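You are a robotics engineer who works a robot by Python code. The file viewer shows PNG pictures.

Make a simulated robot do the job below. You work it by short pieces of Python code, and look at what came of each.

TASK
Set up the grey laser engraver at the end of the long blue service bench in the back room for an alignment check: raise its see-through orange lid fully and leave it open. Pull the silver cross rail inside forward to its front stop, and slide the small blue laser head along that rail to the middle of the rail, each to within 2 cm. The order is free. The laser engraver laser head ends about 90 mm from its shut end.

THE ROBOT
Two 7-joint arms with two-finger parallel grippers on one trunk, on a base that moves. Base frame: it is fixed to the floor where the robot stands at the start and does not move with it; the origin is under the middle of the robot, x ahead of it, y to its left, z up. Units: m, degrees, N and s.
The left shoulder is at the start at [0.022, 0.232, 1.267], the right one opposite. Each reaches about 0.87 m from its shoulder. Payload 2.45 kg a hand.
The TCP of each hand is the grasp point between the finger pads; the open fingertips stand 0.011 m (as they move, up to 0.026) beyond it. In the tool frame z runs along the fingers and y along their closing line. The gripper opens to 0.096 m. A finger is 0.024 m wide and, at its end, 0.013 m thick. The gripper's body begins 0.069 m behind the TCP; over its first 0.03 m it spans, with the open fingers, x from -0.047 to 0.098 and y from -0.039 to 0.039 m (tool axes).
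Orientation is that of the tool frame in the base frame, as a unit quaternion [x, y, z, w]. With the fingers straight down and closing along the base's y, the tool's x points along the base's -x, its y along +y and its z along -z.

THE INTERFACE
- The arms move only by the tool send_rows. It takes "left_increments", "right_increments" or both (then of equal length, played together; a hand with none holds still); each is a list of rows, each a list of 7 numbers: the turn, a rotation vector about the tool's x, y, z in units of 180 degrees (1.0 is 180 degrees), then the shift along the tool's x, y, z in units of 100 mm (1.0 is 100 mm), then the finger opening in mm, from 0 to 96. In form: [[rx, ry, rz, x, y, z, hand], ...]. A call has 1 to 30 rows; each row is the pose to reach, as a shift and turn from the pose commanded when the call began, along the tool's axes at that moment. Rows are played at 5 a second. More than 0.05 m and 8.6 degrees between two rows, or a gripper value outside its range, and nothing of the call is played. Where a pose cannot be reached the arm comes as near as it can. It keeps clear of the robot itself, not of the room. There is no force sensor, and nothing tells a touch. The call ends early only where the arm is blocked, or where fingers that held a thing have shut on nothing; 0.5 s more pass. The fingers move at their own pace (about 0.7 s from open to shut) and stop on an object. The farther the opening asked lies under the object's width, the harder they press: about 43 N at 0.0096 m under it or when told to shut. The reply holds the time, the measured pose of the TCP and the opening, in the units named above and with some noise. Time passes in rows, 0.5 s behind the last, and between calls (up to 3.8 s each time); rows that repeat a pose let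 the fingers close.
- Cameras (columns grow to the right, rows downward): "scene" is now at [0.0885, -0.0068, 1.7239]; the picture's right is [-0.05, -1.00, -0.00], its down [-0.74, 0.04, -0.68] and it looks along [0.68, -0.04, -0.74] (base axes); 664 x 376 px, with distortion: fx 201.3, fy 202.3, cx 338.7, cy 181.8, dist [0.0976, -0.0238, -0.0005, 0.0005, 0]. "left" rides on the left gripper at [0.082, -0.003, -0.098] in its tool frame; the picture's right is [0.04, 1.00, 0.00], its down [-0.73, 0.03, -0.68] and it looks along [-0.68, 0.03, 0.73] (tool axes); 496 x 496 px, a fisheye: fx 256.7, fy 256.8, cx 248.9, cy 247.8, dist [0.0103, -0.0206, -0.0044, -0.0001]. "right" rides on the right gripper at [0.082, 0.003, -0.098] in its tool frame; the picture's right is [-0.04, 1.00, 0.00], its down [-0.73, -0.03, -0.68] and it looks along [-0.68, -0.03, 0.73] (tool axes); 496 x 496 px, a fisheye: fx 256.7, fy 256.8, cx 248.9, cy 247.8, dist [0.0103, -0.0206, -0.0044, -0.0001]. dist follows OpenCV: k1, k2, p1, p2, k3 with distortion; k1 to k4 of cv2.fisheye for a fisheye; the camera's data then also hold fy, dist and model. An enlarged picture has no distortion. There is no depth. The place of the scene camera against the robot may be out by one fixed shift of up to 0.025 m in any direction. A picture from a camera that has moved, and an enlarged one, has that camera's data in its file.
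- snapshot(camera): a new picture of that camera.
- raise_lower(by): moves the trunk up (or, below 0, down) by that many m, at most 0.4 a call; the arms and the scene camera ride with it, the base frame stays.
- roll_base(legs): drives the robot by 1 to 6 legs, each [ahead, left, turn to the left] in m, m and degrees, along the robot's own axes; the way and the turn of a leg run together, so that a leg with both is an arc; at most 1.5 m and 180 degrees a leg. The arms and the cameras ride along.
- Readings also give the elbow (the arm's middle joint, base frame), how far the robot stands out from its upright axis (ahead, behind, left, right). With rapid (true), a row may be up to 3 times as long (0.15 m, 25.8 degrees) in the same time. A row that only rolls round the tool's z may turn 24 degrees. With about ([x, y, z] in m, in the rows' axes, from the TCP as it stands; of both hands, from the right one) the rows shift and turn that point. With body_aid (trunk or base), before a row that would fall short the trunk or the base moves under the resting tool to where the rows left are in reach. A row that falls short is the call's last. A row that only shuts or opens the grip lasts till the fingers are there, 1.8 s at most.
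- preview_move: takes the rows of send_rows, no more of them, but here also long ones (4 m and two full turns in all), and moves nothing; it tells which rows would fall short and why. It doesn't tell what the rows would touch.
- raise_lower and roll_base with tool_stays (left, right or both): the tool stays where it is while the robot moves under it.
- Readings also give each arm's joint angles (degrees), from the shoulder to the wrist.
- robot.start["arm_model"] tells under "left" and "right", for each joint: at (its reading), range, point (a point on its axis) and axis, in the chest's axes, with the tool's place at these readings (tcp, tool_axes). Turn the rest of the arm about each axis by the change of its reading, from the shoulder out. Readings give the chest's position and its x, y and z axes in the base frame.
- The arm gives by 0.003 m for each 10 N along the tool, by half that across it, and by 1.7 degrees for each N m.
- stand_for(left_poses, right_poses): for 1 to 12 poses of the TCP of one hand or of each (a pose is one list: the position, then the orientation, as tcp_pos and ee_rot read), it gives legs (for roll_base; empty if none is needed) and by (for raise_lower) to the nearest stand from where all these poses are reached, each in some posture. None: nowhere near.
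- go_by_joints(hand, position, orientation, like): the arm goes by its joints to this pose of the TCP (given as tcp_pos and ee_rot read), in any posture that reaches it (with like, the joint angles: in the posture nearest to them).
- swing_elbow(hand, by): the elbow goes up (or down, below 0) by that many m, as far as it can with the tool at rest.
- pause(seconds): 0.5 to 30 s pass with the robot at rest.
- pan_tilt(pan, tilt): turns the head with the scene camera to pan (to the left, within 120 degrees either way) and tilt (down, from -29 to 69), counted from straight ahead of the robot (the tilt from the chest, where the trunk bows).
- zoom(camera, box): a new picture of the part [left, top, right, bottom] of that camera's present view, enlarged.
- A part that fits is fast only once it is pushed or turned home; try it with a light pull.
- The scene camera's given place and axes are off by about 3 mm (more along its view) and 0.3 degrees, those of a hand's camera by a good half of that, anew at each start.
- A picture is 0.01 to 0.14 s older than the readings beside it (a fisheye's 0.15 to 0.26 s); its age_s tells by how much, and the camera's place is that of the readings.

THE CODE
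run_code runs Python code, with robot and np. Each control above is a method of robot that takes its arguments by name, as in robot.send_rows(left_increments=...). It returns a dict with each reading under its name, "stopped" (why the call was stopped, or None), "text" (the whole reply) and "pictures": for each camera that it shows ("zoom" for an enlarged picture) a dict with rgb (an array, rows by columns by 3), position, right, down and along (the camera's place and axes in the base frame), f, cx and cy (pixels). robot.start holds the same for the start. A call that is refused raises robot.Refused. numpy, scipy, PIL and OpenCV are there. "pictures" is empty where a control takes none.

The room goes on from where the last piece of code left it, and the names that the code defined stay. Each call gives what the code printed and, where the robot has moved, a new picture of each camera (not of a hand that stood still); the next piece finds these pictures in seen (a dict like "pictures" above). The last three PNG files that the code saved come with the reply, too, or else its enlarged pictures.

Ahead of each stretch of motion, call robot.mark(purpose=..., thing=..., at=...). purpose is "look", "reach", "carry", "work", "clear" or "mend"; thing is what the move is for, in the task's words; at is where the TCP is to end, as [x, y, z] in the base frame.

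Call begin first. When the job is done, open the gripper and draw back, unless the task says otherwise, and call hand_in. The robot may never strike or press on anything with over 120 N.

Request:
begin()

```text
The code runs in /workdir/runs/start0.
time: 0.0
left_tcp_pos: [0.4408, 0.1051, 1.4513]
left_ee_rot: [0.0, 1.0, 0.001, -0.001]
left_grip_width: 0.0958
left_joint angles: [137.3, 19.7, -95.8, 67.3, 128.6, -115.1, 54.3]
left_elbow: [0.2505, 0.3204, 1.509]
right_tcp_pos: [0.4373, -0.287, 1.4695]
right_ee_rot: [0.0, 1.0, 0.002, 0.001]
right_grip_width: 0.0962
right_joint angles: [-27.6, 146.3, 58.0, 67.5, 132.9, -115.2, 29.2]
right_elbow: [0.1778, -0.4037, 1.5224]
trunk travel left (down, up): [-0.434, 0.132]
robot x, y, heading: [0.0013, 0.0035, 0.0]
stands out: [0.493, 0.31, 0.391, 0.482]
chest position: [0.0068, -0.0016, 1.2668]
chest axes: [[0.9999, 0.0, -0.0132], [0.0, 1.0, 0.001], [0.0132, -0.001, 0.9999]]
head pan, tilt: [-3.1, 47.2]
at 0 s; pictures: scene, right, left
```

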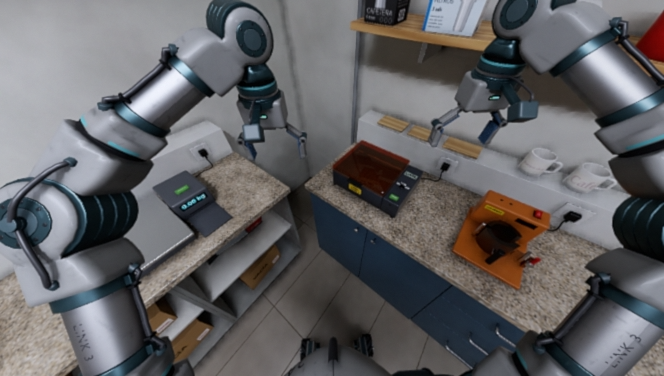

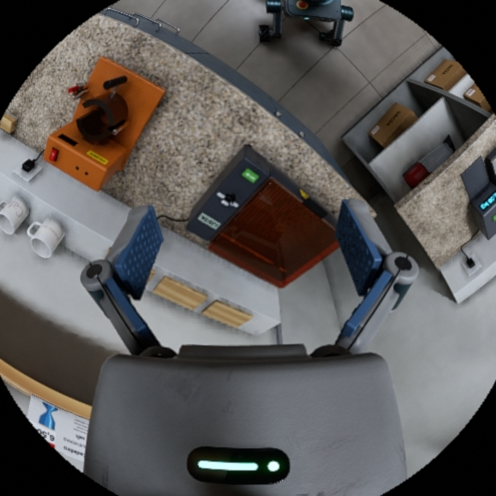

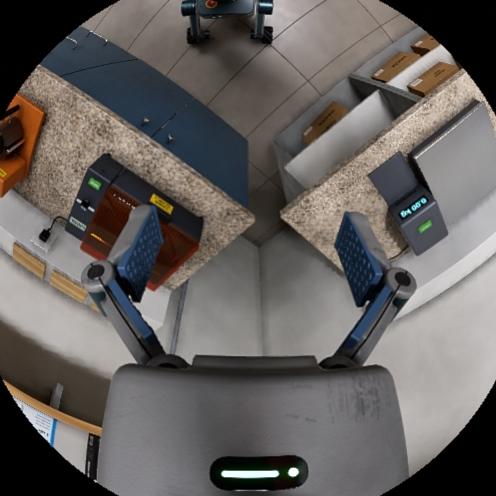

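```python
s=robot.start
print(s.keys())
print(s['arm_model'])
for k,p in s['pictures'].items():
    print(k,{a:(b if a!='rgb' else b.shape) for a,b in p.items()})
z1=robot.zoom(camera='scene',box=[310,120,440,230])
z2=robot.zoom(camera='right',box=[175,125,355,305])
z3=robot.zoom(camera='left',box=[50,135,220,305])
for z in (z1,z2,z3):
    print({a:(b if a!='rgb' else b.shape) for a,b in z['pictures']['zoom'].items()})
```

```text
dict_keys(['stopped', 'text', 'time', 'left_tcp_pos', 'left_ee_rot', 'left_grip_width', 'left_joint angles', 'left_elbow', 'right_tcp_pos', 'right_ee_rot', 'right_grip_width', 'right_joint angles', 'right_elbow', 'trunk travel left (down, up)', 'robot x, y, heading', 'stands out', 'chest position', 'chest axes', 'head pan, tilt', 'pictures', 'arm_model'])
{'left': {'at': [137.33, 19.67, -95.81, 67.3, 128.63, -115.13, 54.28], 'range': [[-66.0, 170.0], [-23.0, 147.0], [-147.0, 147.0], [2.0, 144.0], [-164.0, 164.0], [-115.0, 115.0], [-172.0, 172.0]], 'point': [[0.0155, 0.1626, 0.0011], [0.0155, 0.2336, 0.001], [0.081, 0.2683, 0.0725], [0.2429, 0.3209, 0.2447], [0.3102, 0.2669, 0.3061], [0.4229, 0.1089, 0.3995], [0.4237, 0.1088, 0.3445]], 'axis': [[0.0, -1.0, 0.001], [-0.7376, 0.0007, 0.6752], [-0.6358, -0.3373, -0.6942], [0.7108, 0.0946, -0.697], [-0.5229, 0.7339, -0.4336], [-0.8113, -0.5846, -0.0111], [-0.0148, 0.0016, 0.9999]], 'slides': [False, False, False, False, False, False, False], 'tcp': [0.4259, 0.1085, 0.1929], 'tool_axes': [[-0.9999, -0.0009, -0.0148], [-0.0009, 1.0, -0.0016], [0.0148, -0.0016, -0.9999]]}, 'right': {'at': [-27.64, 146.34, 58.02, 67.49, 132.9, -115.21, 29.17], 'range': [[-66.0, 170.0], [-23.0, 147.0], [-147.0, 147.0], [2.0, 144.0], [-164.0, 164.0], [-115.0, 115.0], [-172.0, 172.0]], 'point': [[0.0155, -0.1602, 0.0014],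 [0.0155, -0.2312, 0.0015], [0.055, -0.2882, 0.0776], [0.1681, -0.3997, 0.2604], [0.2501, -0.3788, 0.324], [0.4183, -0.2839, 0.4193], [0.4195, -0.2838, 0.3643]], 'axis': [[0.0, -1.0, 0.001], [-0.8875, 0.0005, 0.4609], [0.3836, -0.5536, 0.7392], [-0.6175, 0.4414, 0.651], [0.7812, 0.4405, 0.4423], [0.4874, -0.8731, 0.0087], [0.0202, 0.0013, -0.9998]], 'slides': [False, False, False, False, False, False, False], 'tcp': [0.4225, -0.2836, 0.2127], 'tool_axes': [[-0.9998, -0.0002, -0.0202], [-0.0002, 1.0, 0.0013], [0.0202, 0.0013, -0.9998]]}}
scene {'position': array([ 0.0885, -0.0068,  1.7239]), 'right': array([-5.400e-02, -9.985e-01, -8.000e-04]), 'down': array([-0.7351,  0.0403, -0.6768]), 'along': array([ 0.6758, -0.036 , -0.7362]), 'f': 201.3, 'cx': 338.7, 'cy': 181.8, 'fy': 202.3, 'dist': array([ 0.0976, -0.0238, -0.0005,  0.0005,  0.    ]), 'model': 'radial', 'age_s': 0.031, 'rgb': (376, 664, 3)}
right {'position': array([ 0.3564, -0.2834,  1.5687]), 'right': array([0.039 , 0.9992, 0.0032]), 'down': array([ 0.7313, -0.0307,  0.6813]), 'along': array([ 0.6809, -0.0242, -0.732 ]), 'f': 256.7, 'cx': 248.9, 'cy': 247.8, 'fy': 256.8, 'dist': array([ 0.0103, -0.0206, -0.0044, -0.0001]), 'model': 'fisheye', 'age_s': 0.216, 'rgb': (496, 496, 3)}
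left {'position': array([0.3593, 0.102 , 1.5497]), 'right': array([-4.150e-02,  9.992e-01,  7.000e-04]), 'down': array([0.7353, 0.03  , 0.6771]), 'along': array([ 0.6764,  0.0286, -0.736 ]), 'f': 256.7, 'cx': 248.9, 'cy': 247.8, 'fy': 256.8, 'dist': array([ 0.0103, -0.0206, -0.0044, -0.0001]), 'model': 'fisheye', 'age_s': 0.219, 'rgb': (496, 496, 3)}
{'position': array([ 0.0885, -0.0068,  1.7239]), 'right': array([-5.400e-02, -9.985e-01, -8.000e-04]), 'down': array([-0.7351,  0.0403, -0.6768]), 'along': array([ 0.6758, -0.036 , -0.7362]), 'f': 698.9, 'cx': 209.8, 'cy': 211.2, 'age_s': 0.031, 'rgb': (377, 664, 3)}
{'position': array([ 0.3564, -0.2834,  1.5687]), 'right': array([0.039 , 0.9992, 0.0032]), 'down': array([ 0.7313, -0.0307,  0.6813]), 'along': array([ 0.6809, -0.0242, -0.732 ]), 'f': 619.9, 'cx': 199.2, 'cy': 345.0, 'age_s': 0.216, 'rgb': (496, 496, 3)}
{'position': array([0.3593, 0.102 , 1.5497]), 'right': array([-4.150e-02,  9.992e-01,  7.000e-04]), 'down': array([0.7353, 0.03  , 0.6771]), 'along': array([ 0.6764,  0.0286, -0.736 ]), 'f': 507.7, 'cx': 553.4, 'cy': 331.1, 'age_s': 0.219, 'rgb': (496, 496, 3)}
at 0 s; pictures: 002_zoom.png, 003_zoom.png, 004_zoom.png
```

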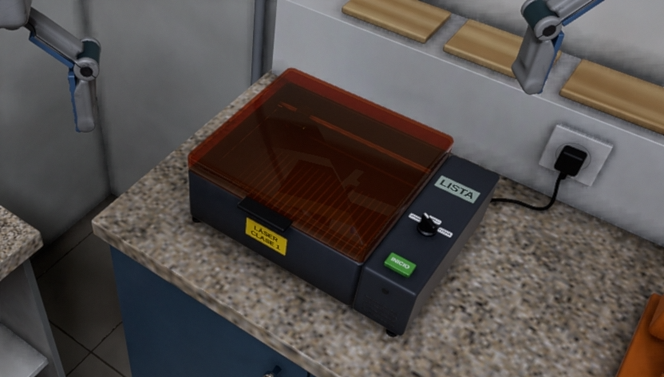

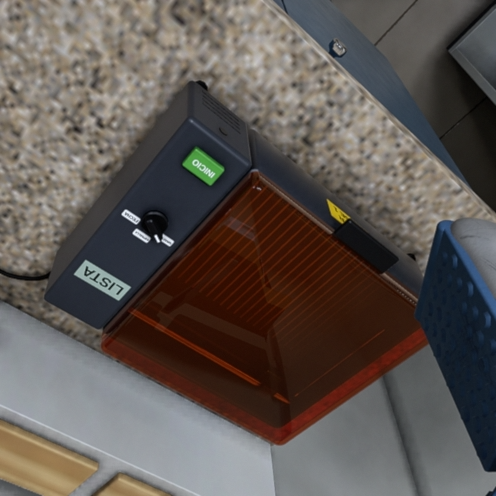

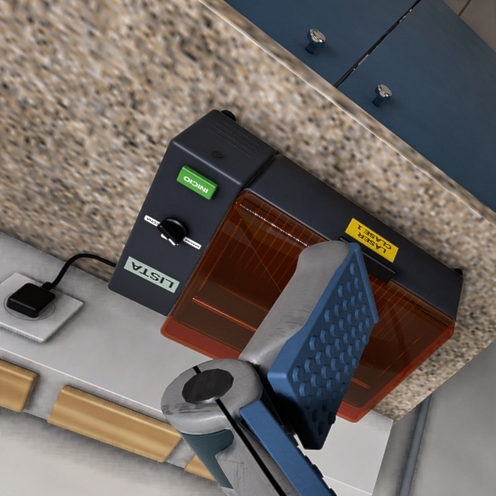

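```python
import cv2
from PIL import Image
from scipy.spatial.transform import Rotation as R
np.set_printoptions(precision=4,suppress=True)
def ray(p,u,v):
    f=p['f'];fy=p.get('fy',f)
    K=np.array([[f,0,p['cx']],[0,fy,p['cy']],[0,0,1.]])
    pt=np.array([[[u,v]]],float)
    if p.get('model')=='fisheye': x,y=cv2.fisheye.undistortPoints(pt,K,np.array(p['dist'],float))[0,0]
    elif p.get('model')=='radial': x,y=cv2.undistortPoints(pt,K,np.array(p['dist'],float))[0,0]
    else: x,y=(u-p['cx'])/f,(v-p['cy'])/fy
    d=x*np.array(p['right'])+y*np.array(p['down'])+np.array(p['along'])
    return np.array(p['position'],float),d/np.linalg.norm(d)
def proj(p,X):
    X=np.atleast_2d(np.array(X,float))-p['position']
    c=np.stack([X@p['right'],X@p['down'],X@p['along']],1)
    f=p['f'];fy=p.get('fy',f)
    K=np.array([[f,0,p['cx']],[0,fy,p['cy']],[0,0,1.]])
    if p.get('model')=='fisheye': return cv2.fisheye.projectPoints(c[None],np.zeros(3),np.zeros(3),K,np.array(p['dist'],float))[0][0]
    D=np.array(p['dist'],float) if p.get('model')=='radial' else np.zeros(5)
    return cv2.projectPoints(c,np.zeros(3),np.zeros(3),K,D)[0][:,0]
def tri(*obs):
    A=np.zeros((3,3));b=np.zeros(3);rs=[]
    for p,u,v in obs:
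        o,d=ray(p,u,v);M=np.eye(3)-np.outer(d,d);A+=M;b+=M@o;rs.append((o,M))
    X=np.linalg.solve(A,b)
    return X,[round(float(np.linalg.norm(M@(X-o))),4) for o,M in rs]
def onz(p,u,v,z):
    o,d=ray(p,u,v);return o+d*(z-o[2])/d[2]
def zoom(c,box): return robot.zoom(camera=c,box=box)['pictures']['zoom']
def show(p,name,k=2,box=None,pts=None):
    im=np.ascontiguousarray(p['rgb']).astype(np.uint8)
    if box is None: box=[0,0,im.shape[1],im.shape[0]]
    im=im[box[1]:box[3],box[0]:box[2]]
    im=cv2.resize(im,None,fx=k,fy=k,interpolation=cv2.INTER_CUBIC)
    if pts is not None:
        for u,v in proj(p,pts):
            cv2.circle(im,(int(round((u-box[0]+.5)*k-.5)),int(round((v-box[1]+.5)*k-.5))),3,(0,255,0),1)
    Image.fromarray(im).save(name)
A=z1['pictures']['zoom'];B=z2['pictures']['zoom'];C=z3['pictures']['zoom']
print('lid FL',tri((A,188,160),(C,455,325)))
print('lid FR',tri((A,362,263),(B,255,170),(C,243,191)))
print('lid BR',tri((A,454,139),(B,101,349),(C,160,334)))
print('lid BL',tri((A,289,68),(B,279,445),(C,356,422)))
print('green',tri((A,400,264),(B,203,166),(C,197,183)))
print('lista',tri((A,457,189),(B,102,280),(C,151,275)))
print('yellow',tri((A,266,237),(C,372,239)))
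print('bench corner',tri((A,92,221),(s['pictures']['left'],255,219)))
Z1=zoom('scene',[335,165,380,200]);Z2=zoom('right',[280,175,350,245])
show(Z1,'a.png',1.5);show(Z2,'b.png',2)
```

```text
lid FL (array([ 0.8388, -0.0152,  1.0205]), [0.0008, 0.0008])
lid FR (array([ 0.6455, -0.2378,  1.0112]), [0.0049, 0.0009, 0.0051])
lid BR (array([ 0.8538, -0.4155,  1.0349]), [0.0066, 0.0018, 0.0052])
lid BL (array([ 1.0548, -0.1954,  1.0264]), [0.0064, 0.0022, 0.0042])
green (array([ 0.6398, -0.2875,  1.0103]), [0.0045, 0.0017, 0.0038])
lista (array([ 0.775 , -0.4051,  1.0069]), [0.0061, 0.0025, 0.0046])
yellow (array([ 0.7375, -0.1239,  0.9618]), [0.0035, 0.0035])
bench corner (array([0.8354, 0.1409, 0.8979]), [0.0007, 0.0007])
at 0 s; pictures: a.png, b.png
```

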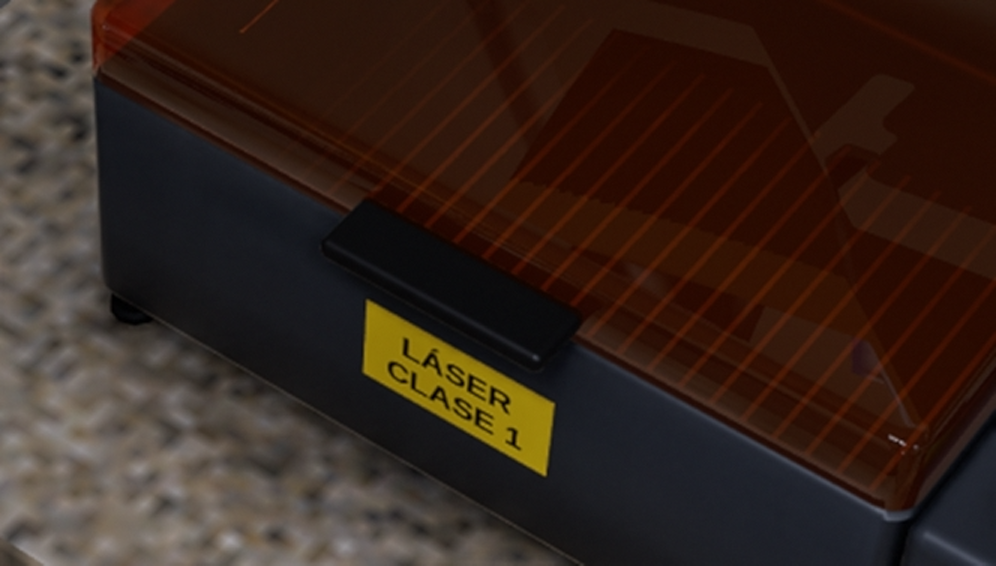

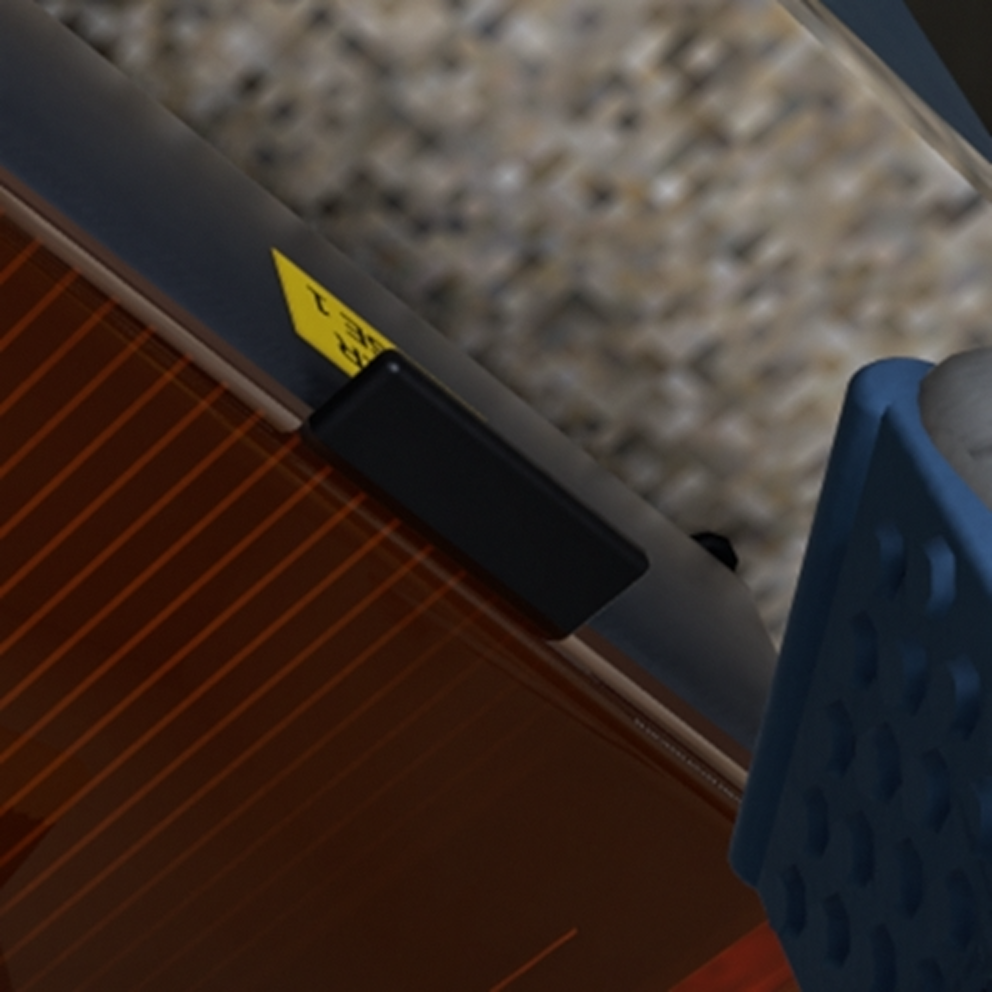

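```python
Z3=zoom('left',[130,180,190,240])
Z4=zoom('scene',[355,130,425,190])
Z5=zoom('right',[200,220,320,300])
show(Z3,'a.png',2);show(Z4,'b.png',2);show(Z5,'c.png',2)
```

```text
at 0 s; pictures: a.png, b.png, c.png
```

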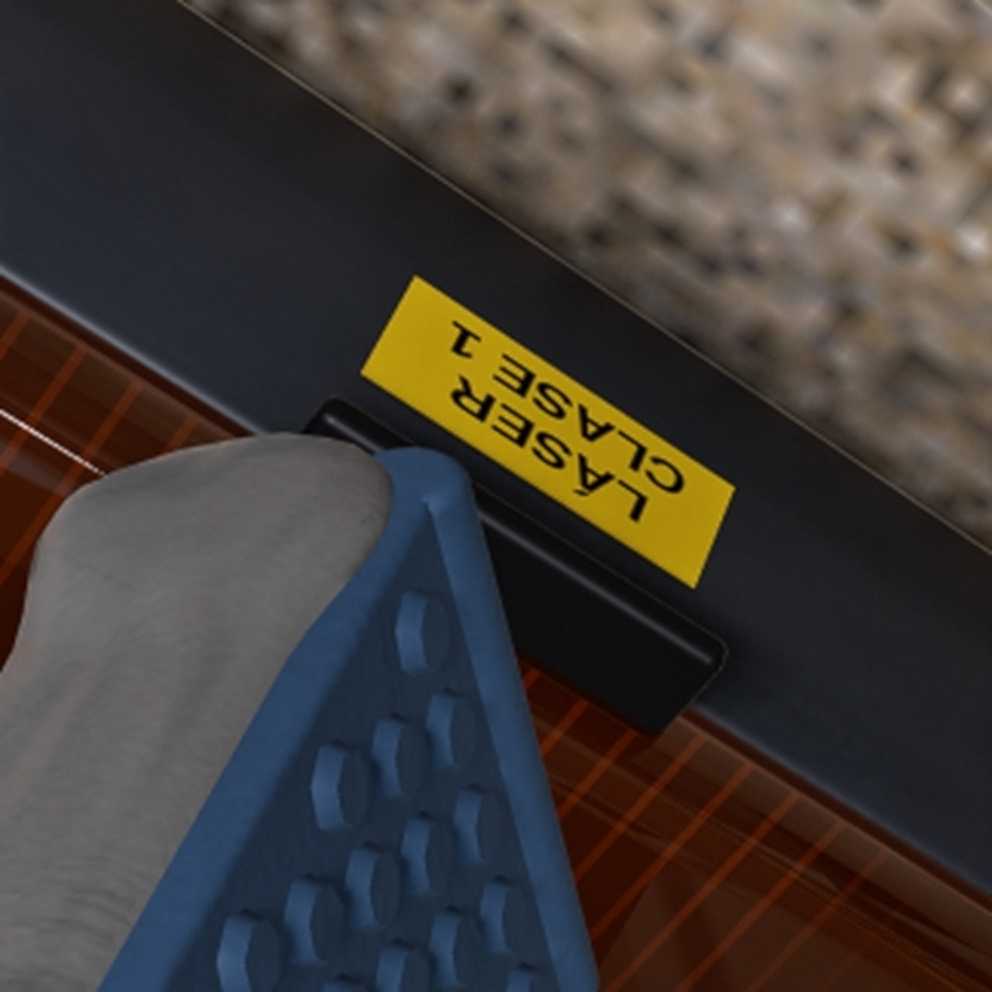

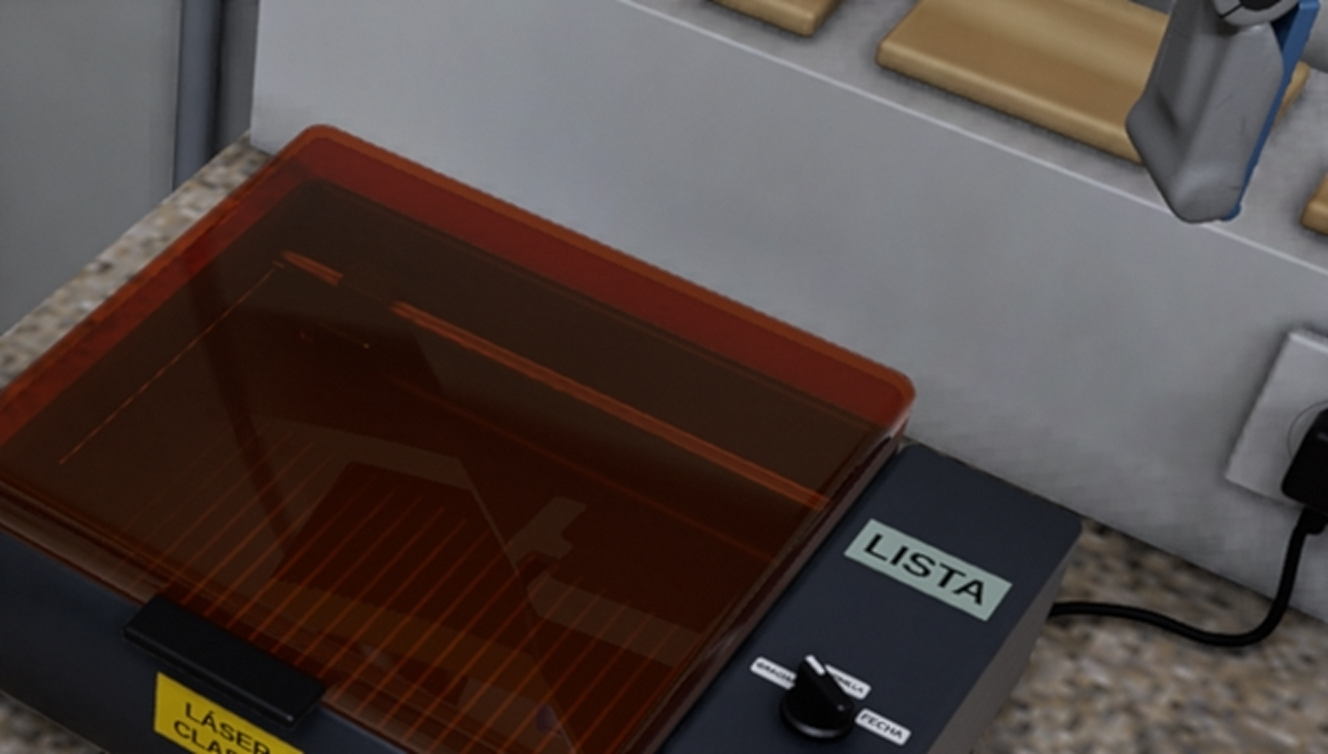

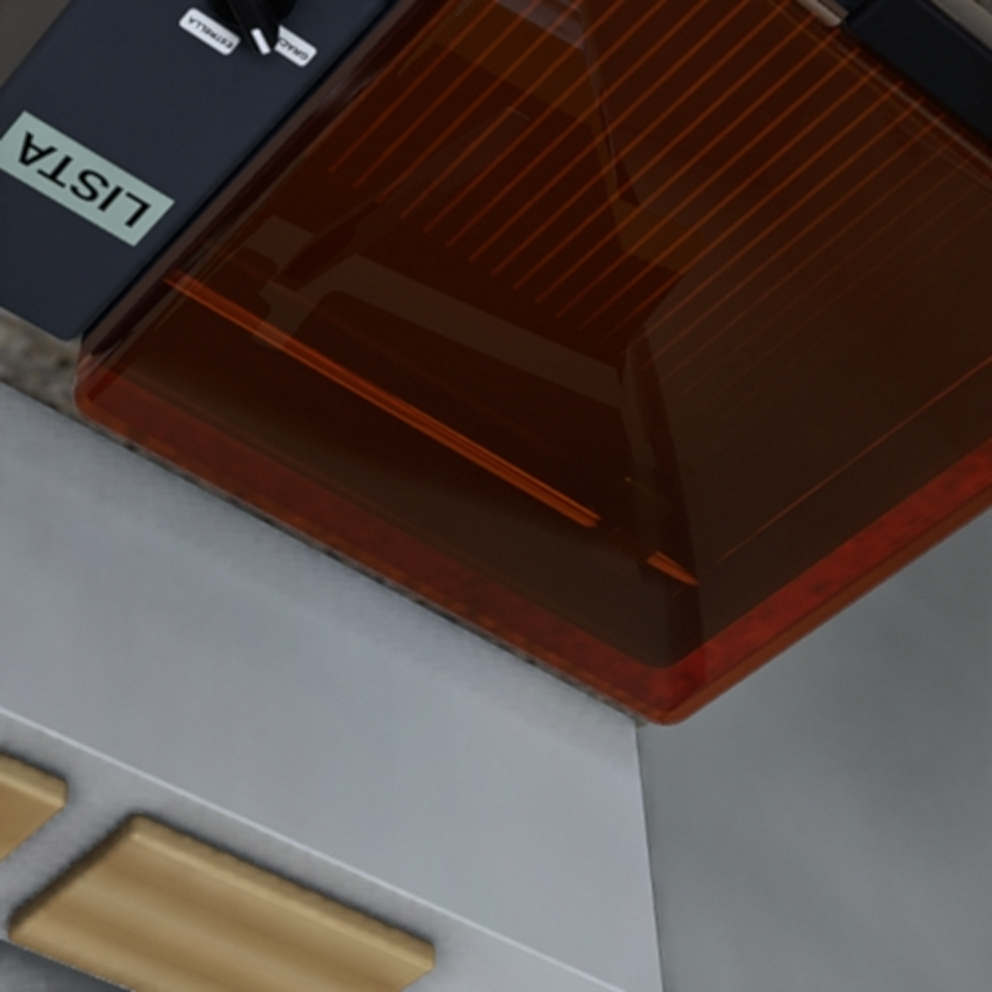

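```python
def o(p,u,v,k): return (p,(u+.5)/k-.5,(v+.5)/k-.5)
P={}
P['yBR']=([o(Z2,272,248,2),o(Z3,415,275,2)],o(Z1,547,476,1.5))
P['yTR']=([o(Z2,297,335,2),o(Z3,360,373,2)],o(Z1,555,402,1.5))
P['tFR']=([o(Z2,393,360,2),o(Z3,330,413,2)],o(Z1,537,360,1.5))
P['tFL']=([o(Z2,648,568,2),o(Z3,720,660,2)],o(Z1,322,241,1.5))
P['tBL']=([o(Z2,560,642,2),o(Z3,655,735,2)],o(Z1,365,199,1.5))
P['green']=([(B,203,166),(C,197,183)],(A,400,263))
P['lista']=([(B,102,280),(C,151,275)],(A,457,189))
P['BL']=([(B,279,445),(C,356,422)],(A,289,68))
P['BR']=([(B,101,349),(C,160,334)],(A,454,139))
AA=np.zeros((3,3));bb=np.zeros(3)
for k,(h,sc) in P.items():
    X,e=tri(*h);oo,d=ray(*sc);M=np.eye(3)-np.outer(d,d)
    print(k,X,e,M@(X-oo),tri(*h,sc));AA+=M;bb+=M@(X-oo)
print(np.linalg.solve(AA+0.02*np.eye(3),bb))
Z6=zoom('scene',[330,0,520,140]);Z7=zoom('right',[0,300,150,480]);Z8=zoom('left',[0,330,150,480])
show(Z6,'a.png',1.5);show(Z7,'b.png',1.5);show(Z8,'c.png',1.5)
```

```text
yBR [ 0.718  -0.1518  0.9459] [0.0008, 0.0008] [ 0.0035 -0.0032  0.0034] (array([ 0.7188, -0.151 ,  0.9417]), [0.0006, 0.003, 0.0035])
yTR [ 0.7184 -0.1519  0.9805] [0.0007, 0.0007] [ 0.0034 -0.0036  0.0035] (array([ 0.7191, -0.151 ,  0.9766]), [0.0007, 0.003, 0.0037])
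tFR [ 0.7012 -0.1413  1.0199] [0.0012, 0.0012] [ 0.0032 -0.0036  0.0035] (array([ 0.7018, -0.1403,  1.0163]), [0.0003, 0.0033, 0.0036])
tFL [ 0.7518 -0.0829  1.0201] [0.0005, 0.0005] [ 0.0037 -0.0031  0.0038] (array([ 0.7525, -0.0819,  1.0163]), [0.0011, 0.0029, 0.0038])
tBL [ 0.7698 -0.0979  1.0199] [0.0003, 0.0003] [ 0.0043 -0.0037  0.0046] (array([ 0.7707, -0.0968,  1.0156]), [0.0016, 0.0032, 0.0045])
green [ 0.6393 -0.2889  1.0133] [0.0017, 0.0017] [ 0.0007 -0.0057  0.0028] (array([ 0.6398, -0.2873,  1.0112]), [0.002, 0.0033, 0.0041])
lista [ 0.7747 -0.4071  1.0098] [0.002, 0.002] [ 0.0017 -0.0073  0.0056] (array([ 0.775 , -0.4051,  1.0069]), [0.0025, 0.0046, 0.0061])
BL [ 1.0541 -0.1971  1.0302] [0.0008, 0.0008] [ 0.0039 -0.0058  0.0069] (array([ 1.0548, -0.1954,  1.0264]), [0.0022, 0.0042, 0.0064])
BR [ 0.8537 -0.4166  1.0387] [0.002, 0.002] [ 0.0037 -0.0056  0.0074] (array([ 0.8538, -0.4155,  1.0349]), [0.0018, 0.0052, 0.0066])
[-0.0052 -0.0022  0.0136]
at 0 s; pictures: a.png, b.png, c.png
```

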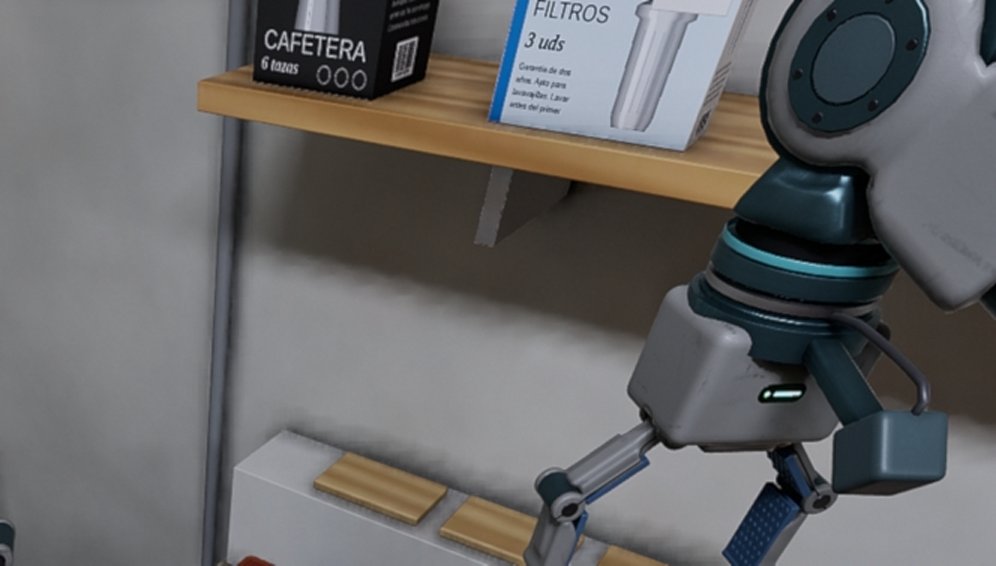

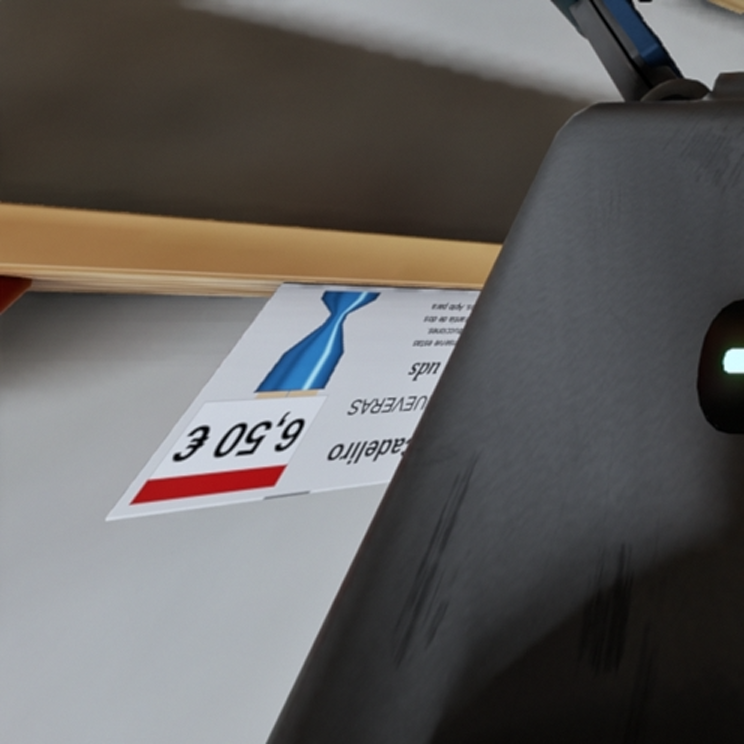

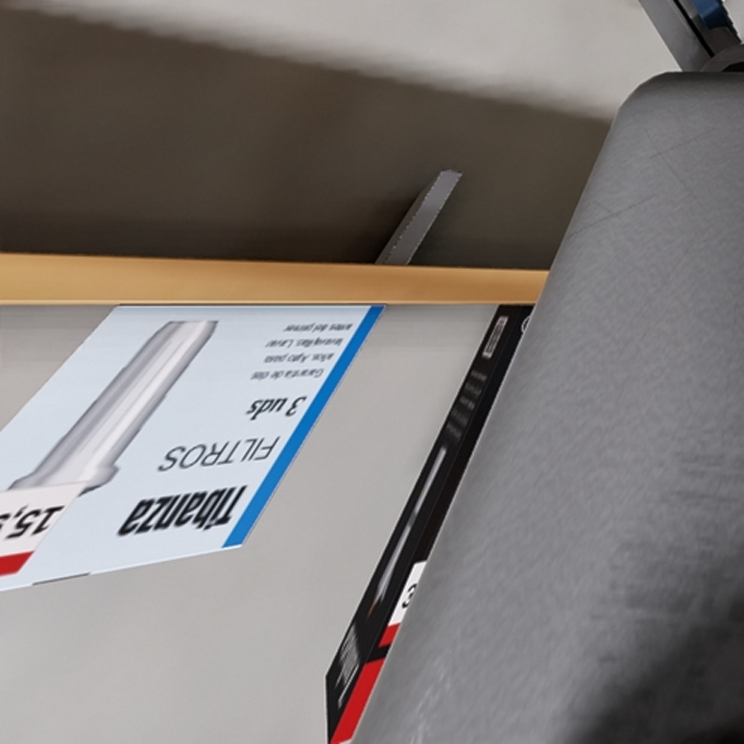

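```python
hd=np.radians(-41.2);U=np.array([np.cos(hd),np.sin(hd),0]);W=np.array([-np.sin(hd),np.cos(hd),0]);Zv=np.array([0,0,1.])
O=np.array([0.7265,-0.1121,0])
def E(X): X=np.array(X)-O;return np.array([X@U,X@W,X[2]])
def Bf(u,w,z): return O+u*U+w*W+z*Zv
SH=np.array([-0.003,-0.003,0.011])
def fix(p): q=dict(p);q['position']=np.array(p['position'])+SH;return q
print('filtros',E(tri(o(fix(Z6),488,121,1.5),o(Z8,386,306,1.5))[0]))
print('shelf',E(onz(*o(fix(Z6),197,82,1.5),1.55)),E(onz(*o(fix(Z6),750,175,1.5),1.55)))
print('bracket',E(tri(o(fix(Z6),484,245,1.5),o(Z8,452,171,1.5))[0]))
for k,(h,sc) in P.items(): print(k,E(tri(*h,(fix(sc[0]),sc[1],sc[2]))[0]))
Af=fix(A)
print('panel back right',tri(o(fix(Z4),1083,520,2),(B,44,299),(C,108,290)),E(tri(o(fix(Z4),1083,520,2),(B,44,299),(C,108,290))[0]))
print('panel back left',E(tri(o(fix(Z4),912,443,2),o(Z5,70,342,2))[0]))
print('body back left',E(tri(o(fix(Z4),312,177,2),o(Z5,662,668,2))[0]))
print('rail left',E(tri(o(fix(Z4),284,256,2),o(Z5,697,582,2))[0]))
print('head l',E(tri(o(fix(Z4),339,280,2),o(Z5,648,556,2))[0]),'head r',E(tri(o(fix(Z4),394,306,2),o(Z5,598,522,2))[0]))
print('bench',E(onz(Af,92,221,0.9)),E(onz(Af,300,365,0.9)),E(onz(fix(s['pictures']['scene']),530,328,0.9)),E(onz(*o(fix(Z4),250,148,2),0.9)))
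print('other bench',[ (onz(fix(s['pictures']['scene']),*q,0.9)) for q in [(290,188),(150,300),(236,153)]],[ E(onz(fix(s['pictures']['scene']),*q,0.9)) for q in [(290,188),(150,300),(236,153)]])
print('robot',E([0,0,0]))
show(s['pictures']['scene'],'a.png',2)
```

```text
filtros [ 0.3165 -0.0281  1.5482]
shelf [0.2695 0.2413 1.55  ] [ 0.2741 -0.2435  1.55  ]
bracket [ 0.3571 -0.0386  1.4434]
yBR [ 0.0199 -0.0359  0.9459]
yTR [ 0.0202 -0.0356  0.9807]
tFR [ 0.0002 -0.0389  1.0201]
tFL [-0.0001  0.0383  1.0203]
tBL [0.0233 0.0391 1.0195]
green [ 0.0506 -0.1902  1.0148]
lista [ 0.2301 -0.1898  1.0101]
BL [0.3024 0.1523 1.0297]
BR [ 0.2966 -0.1456  1.0378]
panel back right (array([ 0.803 , -0.4792,  1.0066]), [0.0005, 0.0031, 0.0036]) [ 0.2993 -0.2258  1.0066]
panel back left [ 0.2932 -0.1534  1.0105]
body back left [0.2964 0.1476 1.0054]
rail left [0.2628 0.1387 0.9844]
head l [0.2609 0.1075 0.9878] head r [0.2572 0.0756 0.9906]
bench [-0.0793  0.2643  0.9   ] [-0.0929 -0.1409  0.9   ] [-0.0678 -0.7488  0.9   ] [0.4203 0.2603 0.9   ]
other bench [array([0.8208, 0.217 , 0.9   ]), array([0.3299, 0.6385, 0.9   ]), array([1.1324, 0.5834, 0.9   ])] [array([-0.1458,  0.3097,  0.9   ]), array([-0.7928,  0.3035,  0.9   ]), array([-0.1527,  0.7907,  0.9   ])]
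robot [-0.6205 -0.3942  0.    ]
at 0 s; pictures: a.png
```

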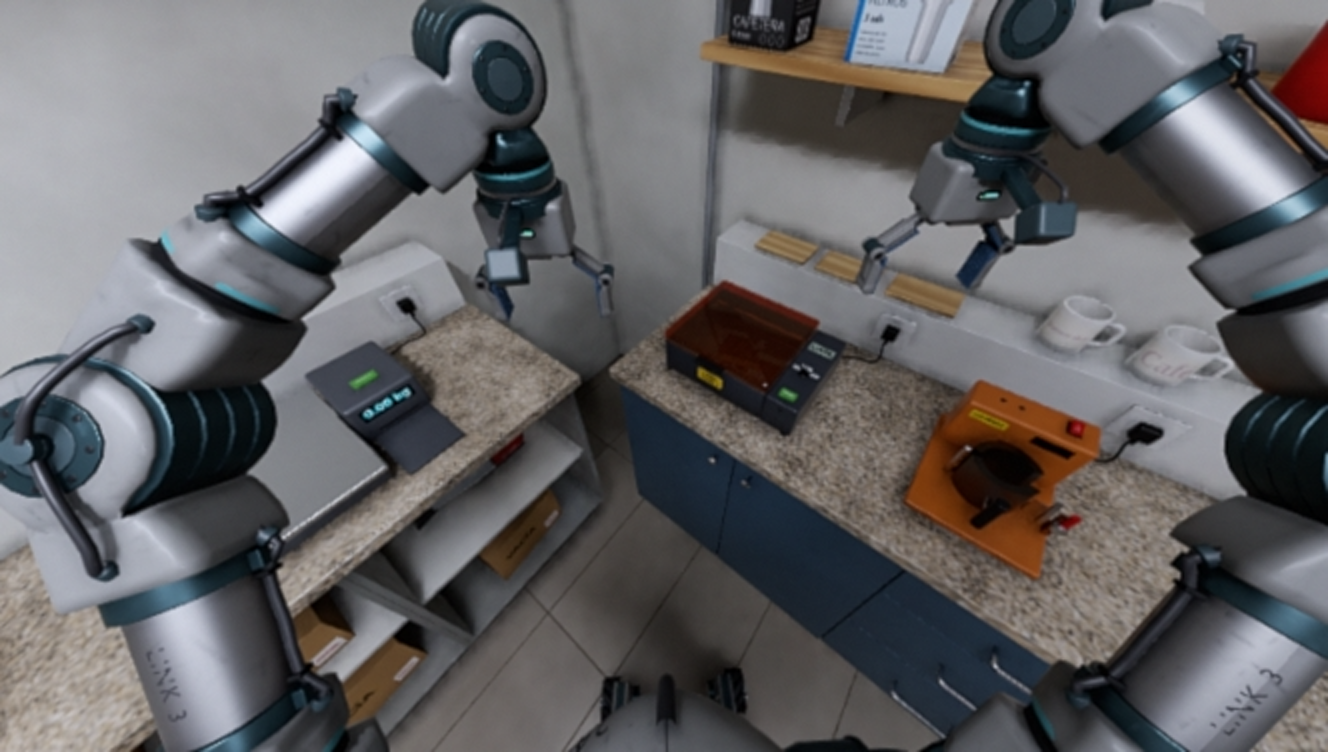

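```python
Z9=zoom('left',[170,0,290,70]);Z10=zoom('right',[245,0,365,70]);Z11=zoom('scene',[270,310,410,376])
show(Z9,'a.png',1.5);show(Z10,'b.png',1.5);show(Z11,'c.png',1.5)
def Rp(pitch,roll=0,yaw=0):
    p=np.radians(pitch);z=np.cos(p)*U-np.sin(p)*Zv;y=W;x=np.cross(y,z)
    return R.from_rotvec([0,0,np.radians(yaw)])*R.from_matrix(np.stack([x,y,z],1))*R.from_rotvec([0,0,np.radians(roll)])
def pose(e,r): return list(map(float,Bf(*e)))+list(map(float,r.as_quat()))
H=np.array([0.30,1.008])
def tabpt(a,q=(0.005,1.0165),H=H):
    a=np.radians(a);d=np.array(q)-H
    return np.array([H[0]+d[0]*np.cos(a)+d[1]*np.sin(a),0,H[1]-d[0]*np.sin(a)+d[1]*np.cos(a)])
ps=[pose(tabpt(a),Rp(p)) for a,p in [(0,20),(35,25),(70,32),(105,38)]]+[pose((-0.07,0,1.04),Rp(20)),pose((0.25,0.09,1.0),Rp(60)),pose((0.08,0,1.0),Rp(70))]
for k in ('left_poses','right_poses'):
    print(robot.stand_for(**{k:ps}))
```

```text
{'stopped': None, 'text': 'legs: [[0.15, -0.15, 0.0], [0.0, 0.0, -90.0]]\nby: 0.0', 'legs': [[0.15, -0.15, 0.0], [0.0, 0.0, -90.0]], 'by': 0.0, 'pictures': {}}
{'stopped': None, 'text': 'legs: [[0.3, 0.0, 0.0], [0.0, 0.0, 15.0]]\nby: 0.0', 'legs': [[0.3, 0.0, 0.0], [0.0, 0.0, 15.0]], 'by': 0.0, 'pictures': {}}
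at 0 s; pictures: scene, a.png, b.png, c.png
```

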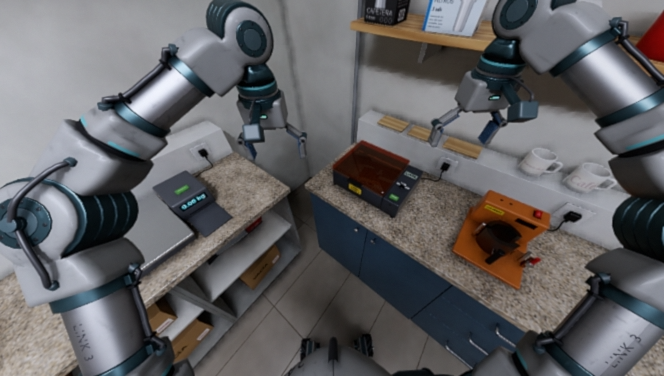

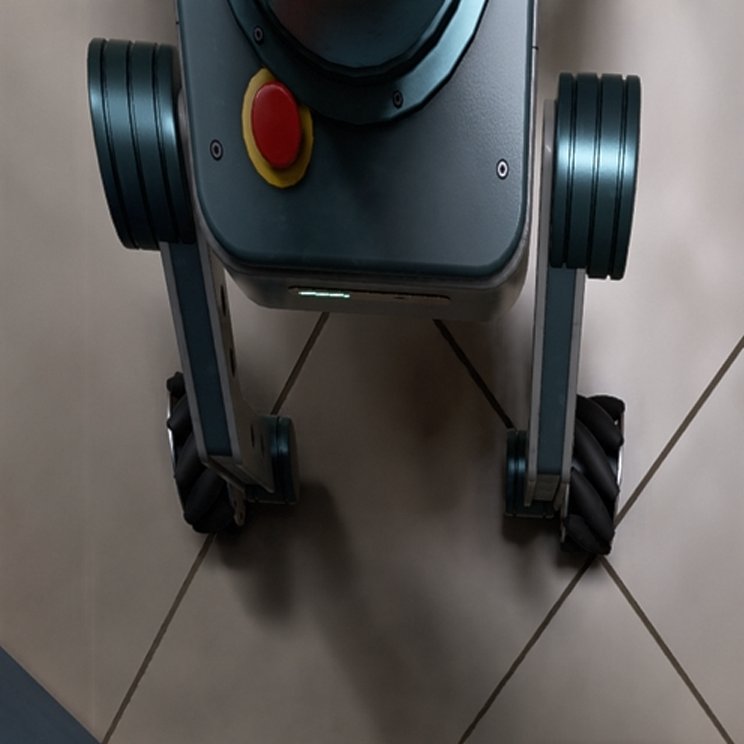

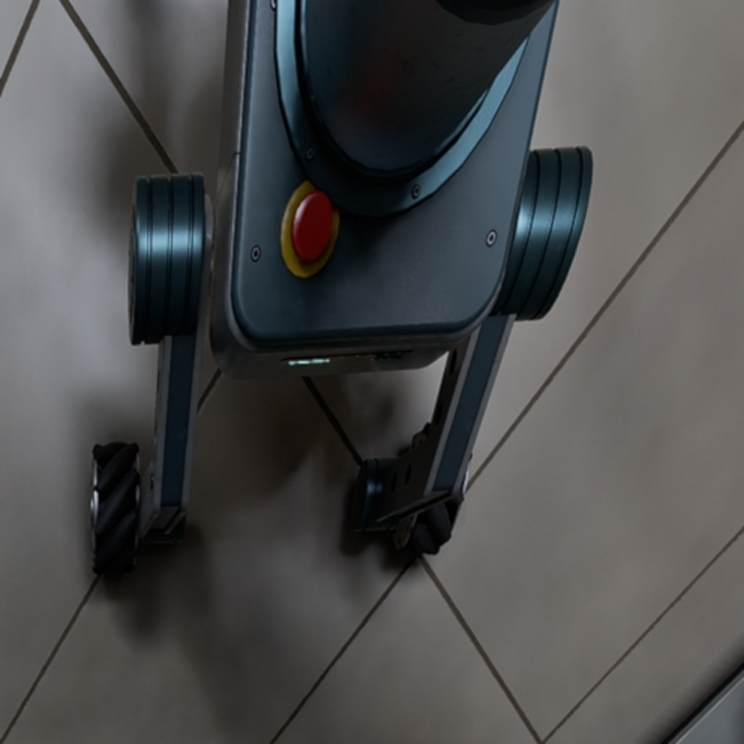

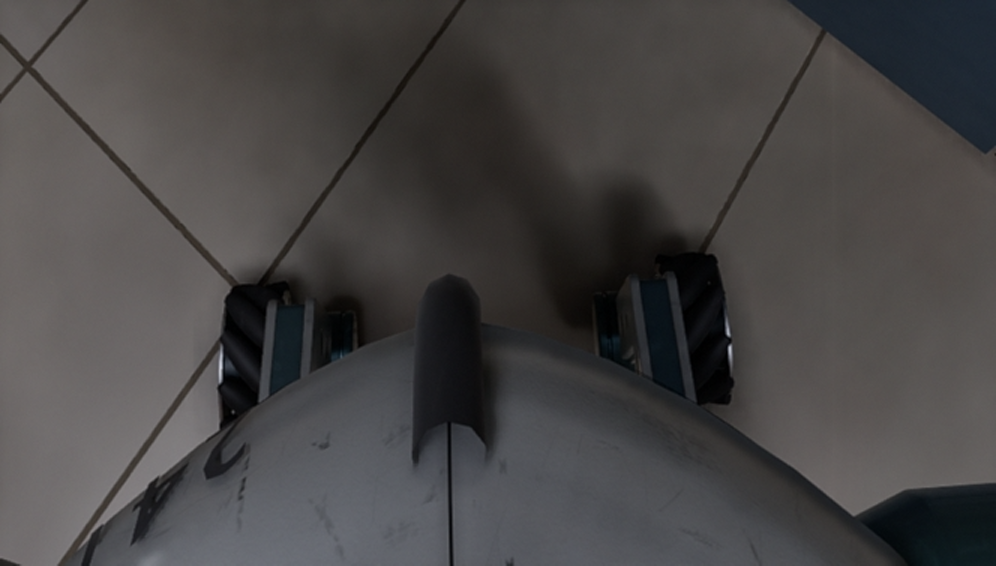

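```python
print('wheels',onz(*o(fix(Z11),222,285,1.5),0.08),onz(*o(fix(Z11),728,253,1.5),0.08))
print('cab bottom',E(onz(*o(fix(Z11),985,153,1.5),0.1)),E(onz(*o(fix(Z11),985,153,1.5),0.0)))
print('knob',E(tri((C,317,37),(B,338,47))[0]))
from scipy.optimize import least_squares
AM=s['arm_model']
def rv(a,t):
    return cv2.Rodrigues(np.array(a,float)/np.linalg.norm(a)*t)[0]
def fk(side,q):
    m=AM[side];Rr=np.eye(3);t=np.zeros(3);pts=[]
    for i in range(7):
        p=np.array(m['point'][i]);Ri=rv(m['axis'][i],np.radians(q[i]-m['at'][i]))
        pts.append(Rr@p+t)
        t=t+Rr@(p-Ri@p);Rr=Rr@Ri
    return Rr@np.array(m['tcp'])+t,Rr@np.array(m['tool_axes']).T,np.array(pts)
def chest(u,w,h,dz=0):
    Rc=rv([0,0,1],hd+np.radians(h));return Bf(u,w,1.2668+dz)+Rc@np.array([0.0055,-0.005,0]),Rc@np.array(s['chest axes']).T
def ik(side,ch,X,Rt,q0,wm=0.002):
    c,Rc=ch;Xc=Rc.T@(X-c);Rtc=Rc.T@Rt.as_matrix();rg=np.array(AM[side]['range']);mid=rg.mean(1);hw=(rg[:,1]-rg[:,0])/2
    q0=np.clip(q0,rg[:,0]+.1,rg[:,1]-.1)
    def f(q):
        p,Rr,_=fk(side,q)
        return np.r_[(p-Xc)*3,cv2.Rodrigues(Rr@Rtc.T)[0].ravel(),wm*((q-mid)/hw)**2,0.00005*(q-q0)]
    r=least_squares(f,q0,bounds=(rg[:,0],rg[:,1]),max_nfev=60)
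    return r.x,np.linalg.norm(r.fun[:6]),[E(c+Rc@p) for p in fk(side,r.x)[2]]
from scipy.spatial.transform import Slerp
def sim(side,st,wps,verbose=True):
    ch=chest(*st);q=np.array(AM[side]['at']);p,Rr,_=fk(side,q);X=ch[0]+ch[1]@p;Rt=R.from_matrix(ch[1]@Rr)
    print(side,st,'start',E(X))
    for e,r in wps:
        X2=Bf(*e);sl=Slerp([0,1],R.concatenate([Rt,r]));n=max(2,int(np.linalg.norm(X2-X)/0.06))
        for t in np.linspace(0,1,n+1)[1:]: q,err,pts=ik(side,ch,X+(X2-X)*t,sl(t),q)
        X,Rt=X2,r
        print('  ',np.round(e,2),np.round(q),round(err,4),'elb',np.round(pts[3],2),'wr',np.round(pts[5],2))
wps=[((-0.07,0,1.06),Rp(35))]+[(tabpt(a),Rp(p)) for a,p in [(0,35),(35,30),(70,30),(105,32)]]+[((0.25,0.09,1.0),Rp(60)),((0.08,0,1.0),Rp(65))]
sim('left',(-0.45,-0.28,-20),wps)
sim('left',(-0.49,-0.30,-40),wps)
sim('left',(-0.43,-0.25,0),wps)
sim('right',(-0.49,-0.14,41),wps)
```

```text
wheels [0.275  0.2217 0.08  ] [ 0.2738 -0.2358  0.08  ]
cab bottom [-0.0499 -0.5386  0.1   ] [-0.0193 -0.5504  0.    ]
knob [-0.1188 -0.1579  0.9318]
left (-0.45, -0.28, -20) start [-0.0069 -0.3313  1.4542]
   [-0.07  0.    1.06] [  3. -11.  64. 144.  35. -95. -33.] 0.2897 elb [-0.34 -0.12  0.93] wr [-0.18  0.07  1.13]
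   [0.01 0.   1.02] [ 13. -23.  58. 144.  14. -90. -41.] 0.064 elb [-0.31 -0.21  0.95] wr [-0.15  0.01  1.12]
   [0.06 0.   1.18] [  62.  -21.   60.  144.  -22. -110.  -64.] 0.0416 elb [-0.11 -0.27  1.12] wr [-0.1   0.01  1.29]
   [0.21 0.   1.29] [  74.  -12.   50.  115.  -31. -100.  -50.] 0.0 elb [-0.06 -0.23  1.19] wr [0.03 0.   1.39]
   [0.38 0.   1.29] [ 89.  -2.  62.  68. -39. -70. -41.] 0.0 elb [-0.02 -0.17  1.27] wr [0.21 0.   1.4 ]
   [0.25 0.09 1.  ] [ 66.  -1.  74.  84. -38. -84. -55.] 0.0 elb [-0.05 -0.16  1.13] wr [0.15 0.09 1.18]
   [0.08 0.   1.  ] [  52.  -23.   66.  125.  -39. -103.  -60.] 0.0 elb [-0.14 -0.26  1.07] wr [-0.01  0.    1.19]
left (-0.49, -0.3, -40) start [-0.0912 -0.4998  1.4542]
   [-0.07  0.    1.06] [   5.  129. -103.  144.  -60.  -68.  172.] 0.205 elb [-0.16  0.09  1.46] wr [-0.21  0.07  1.15]
   [0.01 0.   1.02] [ -7. 125. -77. 144. -35. -68. 164.] 0.0322 elb [-0.11  0.07  1.44] wr [-0.16  0.01  1.13]
   [0.06 0.   1.18] [ 46. 147. -74. 144.  17. -31. 109.] 0.0263 elb [-0.34  0.14  1.46] wr [-0.11  0.01  1.29]
   [0.21 0.   1.29] [ 20. 147. -49. 116.  49. -15.  98.] 0.0 elb [-0.25  0.07  1.53] wr [0.03 0.   1.39]
   [0.38 0.   1.29] [-27. 147. -46.  72.  55.  15. 118.] 0.0 elb [-0.08 -0.08  1.5 ] wr [0.21 0.   1.4 ]
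   [0.25 0.09 1.  ] [-31. 126. -48.  83.  43.  13. 112.] 0.0 elb [-0.05  0.01  1.41] wr [0.15 0.09 1.18]
   [0.08 0.   1.  ] [  3. 130. -60. 125.  41. -17. 104.] 0.0 elb [-0.14  0.07  1.47] wr [-0.01  0.    1.19]
left (-0.43, -0.25, 0) start [ 0.0039 -0.1467  1.4542]
   [-0.07  0.    1.06] [ -2.  36.  -8. 144.  13. -81.  33.] 0.2083 elb [-0.39  0.17  0.99] wr [-0.18  0.01  1.15]
   [0.01 0.   1.02] [ -3.  19.  -4. 141.   6. -80.  18.] 0.0 elb [-0.4   0.09  0.94] wr [-0.16  0.    1.14]
   [0.06 0.   1.18] [  31.   23.   -7.  138.   17. -104.   22.] 0.0 elb [-0.22  0.11  1.01] wr [-0.12  0.    1.29]
   [0.21 0.   1.29] [ 59.  22. -16. 104.  21. -96.  20.] 0.0 elb [-0.12  0.1   1.13] wr [0.03 0.   1.39]
   [0.38 0.   1.29] [ 82.  10. -21.  45.  19. -66.   8.] 0.0 elb [-0.07  0.03  1.25] wr [0.21 0.   1.4 ]
   [0.25 0.09 1.  ] [ 55.  35. -39.  71.  44. -75.  18.] 0.0 elb [-0.16  0.16  1.12] wr [0.15 0.09 1.18]
   [0.08 0.   1.  ] [ 45.  48. -46. 114.  47. -90.  48.] 0.0 elb [-0.22  0.22  1.11] wr [-0.01  0.    1.19]
right (-0.49, -0.14, 41) start [ 0.0246 -0.0754  1.4736]
   [-0.07  0.    1.06] [ -66.  147.   55.  139.   55. -101.  145.] 0.1955 elb [ 0.   -0.24  1.37] wr [-0.19 -0.05  1.22]
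   [0.01 0.   1.02] [-66. 147.  44. 130.  46. -90. 143.] 0.1534 elb [ 0.01 -0.25  1.37] wr [-0.14 -0.04  1.17]
   [0.06 0.   1.18] [ -59.  143.   58.  123.   54. -100.  124.] 0.0 elb [-0.   -0.27  1.4 ] wr [-0.12 -0.    1.29]
   [0.21 0.   1.29] [-57. 136.  66.  98.  52. -88.  93.] 0.0 elb [-0.   -0.32  1.4 ] wr [ 0.03 -0.    1.39]
   [0.38 0.   1.29] [-66. 147.  63.  51.  62. -62.  67.] 0.0044 elb [ 0.   -0.24  1.38] wr [ 0.21 -0.    1.4 ]
   [0.25 0.09 1.  ] [-66. 147.  39.  81.  83. -48.  93.] 0.2478 elb [ 0.01 -0.25  1.36] wr [0.12 0.01 1.21]
   [0.08 0.   1.  ] [-65. 145.  42. 107.  75. -61. 115.] 0.0 elb [ 0.01 -0.26  1.37] wr [-0.01 -0.    1.19]
at 0 s; pictures: none, as the robot has not moved
```

```python
wps=[((-0.06,0,1.04),Rp(20))]+[(tabpt(a),Rp(p)) for a,p in [(0,20),(35,25),(70,32),(105,38)]]+[((0.25,0.09,1.0),Rp(60)),((0.08,0,1.0),Rp(65))]
sim('left',(-0.43,-0.29,0,0.09),wps)
robot.mark(purpose='reach',thing='see-through orange lid of the laser engraver',at=list(map(float,Bf(0,0,1.017))))
r=robot.roll_base(legs=[[0.213,0.03,-41.2]]);print(r['text'])
print(E(list(r['robot x, y, heading'][:2])+[0]))
```

```text
left (-0.43, -0.29, 0, 0.09) start [ 0.0039 -0.1867  1.5442]
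   [-0.06  0.    1.04] [-30.  52. -15. 137. -33. -45.  74.] 0.0 elb [-0.49  0.2   1.15] wr [-0.25  0.    1.11]
   [0.01 0.   1.02] [-15.  47. -20. 126. -26. -42.  68.] 0.0 elb [-0.45  0.18  1.12] wr [-0.19  0.    1.09]
   [0.06 0.   1.18] [ 13.  54. -18. 136.  14. -68.  50.] 0.0 elb [-0.33  0.21  1.16] wr [-0.12  0.    1.27]
   [0.21 0.   1.29] [ 50.  37. -24. 106.  29. -82.  28.] 0.0 elb [-0.18  0.13  1.2 ] wr [0.03 0.   1.4 ]
   [0.38 0.   1.29] [ 79.  18. -35.  43.  33. -61.   9.] 0.0 elb [-0.08  0.03  1.32] wr [0.22 0.   1.42]
   [0.25 0.09 1.  ] [ 53.  37. -46.  60.  49. -60.  13.] 0.0 elb [-0.17  0.13  1.2 ] wr [0.15 0.09 1.18]
   [0.08 0.   1.  ] [ 39.  53. -53. 107.  44. -73.  46.] 0.0 elb [-0.25  0.2   1.19] wr [-0.01  0.    1.19]
time: 2.8
left_tcp_pos: [0.6066, -0.2547, 1.4517]
left_ee_rot: [0.35, 0.937, 0.001, -0.001]
left_grip_width: 0.0958
left_joint angles: [137.3, 19.6, -95.8, 67.1, 128.6, -115.2, 54.2]
left_elbow: [0.6043, 0.0298, 1.5072]
right_tcp_pos: [0.3471, -0.5495, 1.4691]
right_ee_rot: [0.352, 0.936, 0.002, 0.002]
right_grip_width: 0.0962
right_joint angles: [-27.7, 146.3, 58.0, 67.5, 133.0, -115.2, 29.2]
right_elbow: [0.0764, -0.4648, 1.5224]
trunk travel left (down, up): [-0.434, 0.132]
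robot x, y, heading: [0.2042, -0.0462, -41.0]
stands out: [0.494, 0.314, 0.39, 0.482]
chest position: [0.2089, -0.0521, 1.2671]
chest axes: [[0.7538, -0.6569, -0.0137], [0.657, 0.7539, 0.0009], [0.0097, -0.0096, 0.9999]]
head pan, tilt: [-3.1, 47.2]
[-0.4364 -0.2944  0.    ]
at 3 s; pictures: scene, right, left
```

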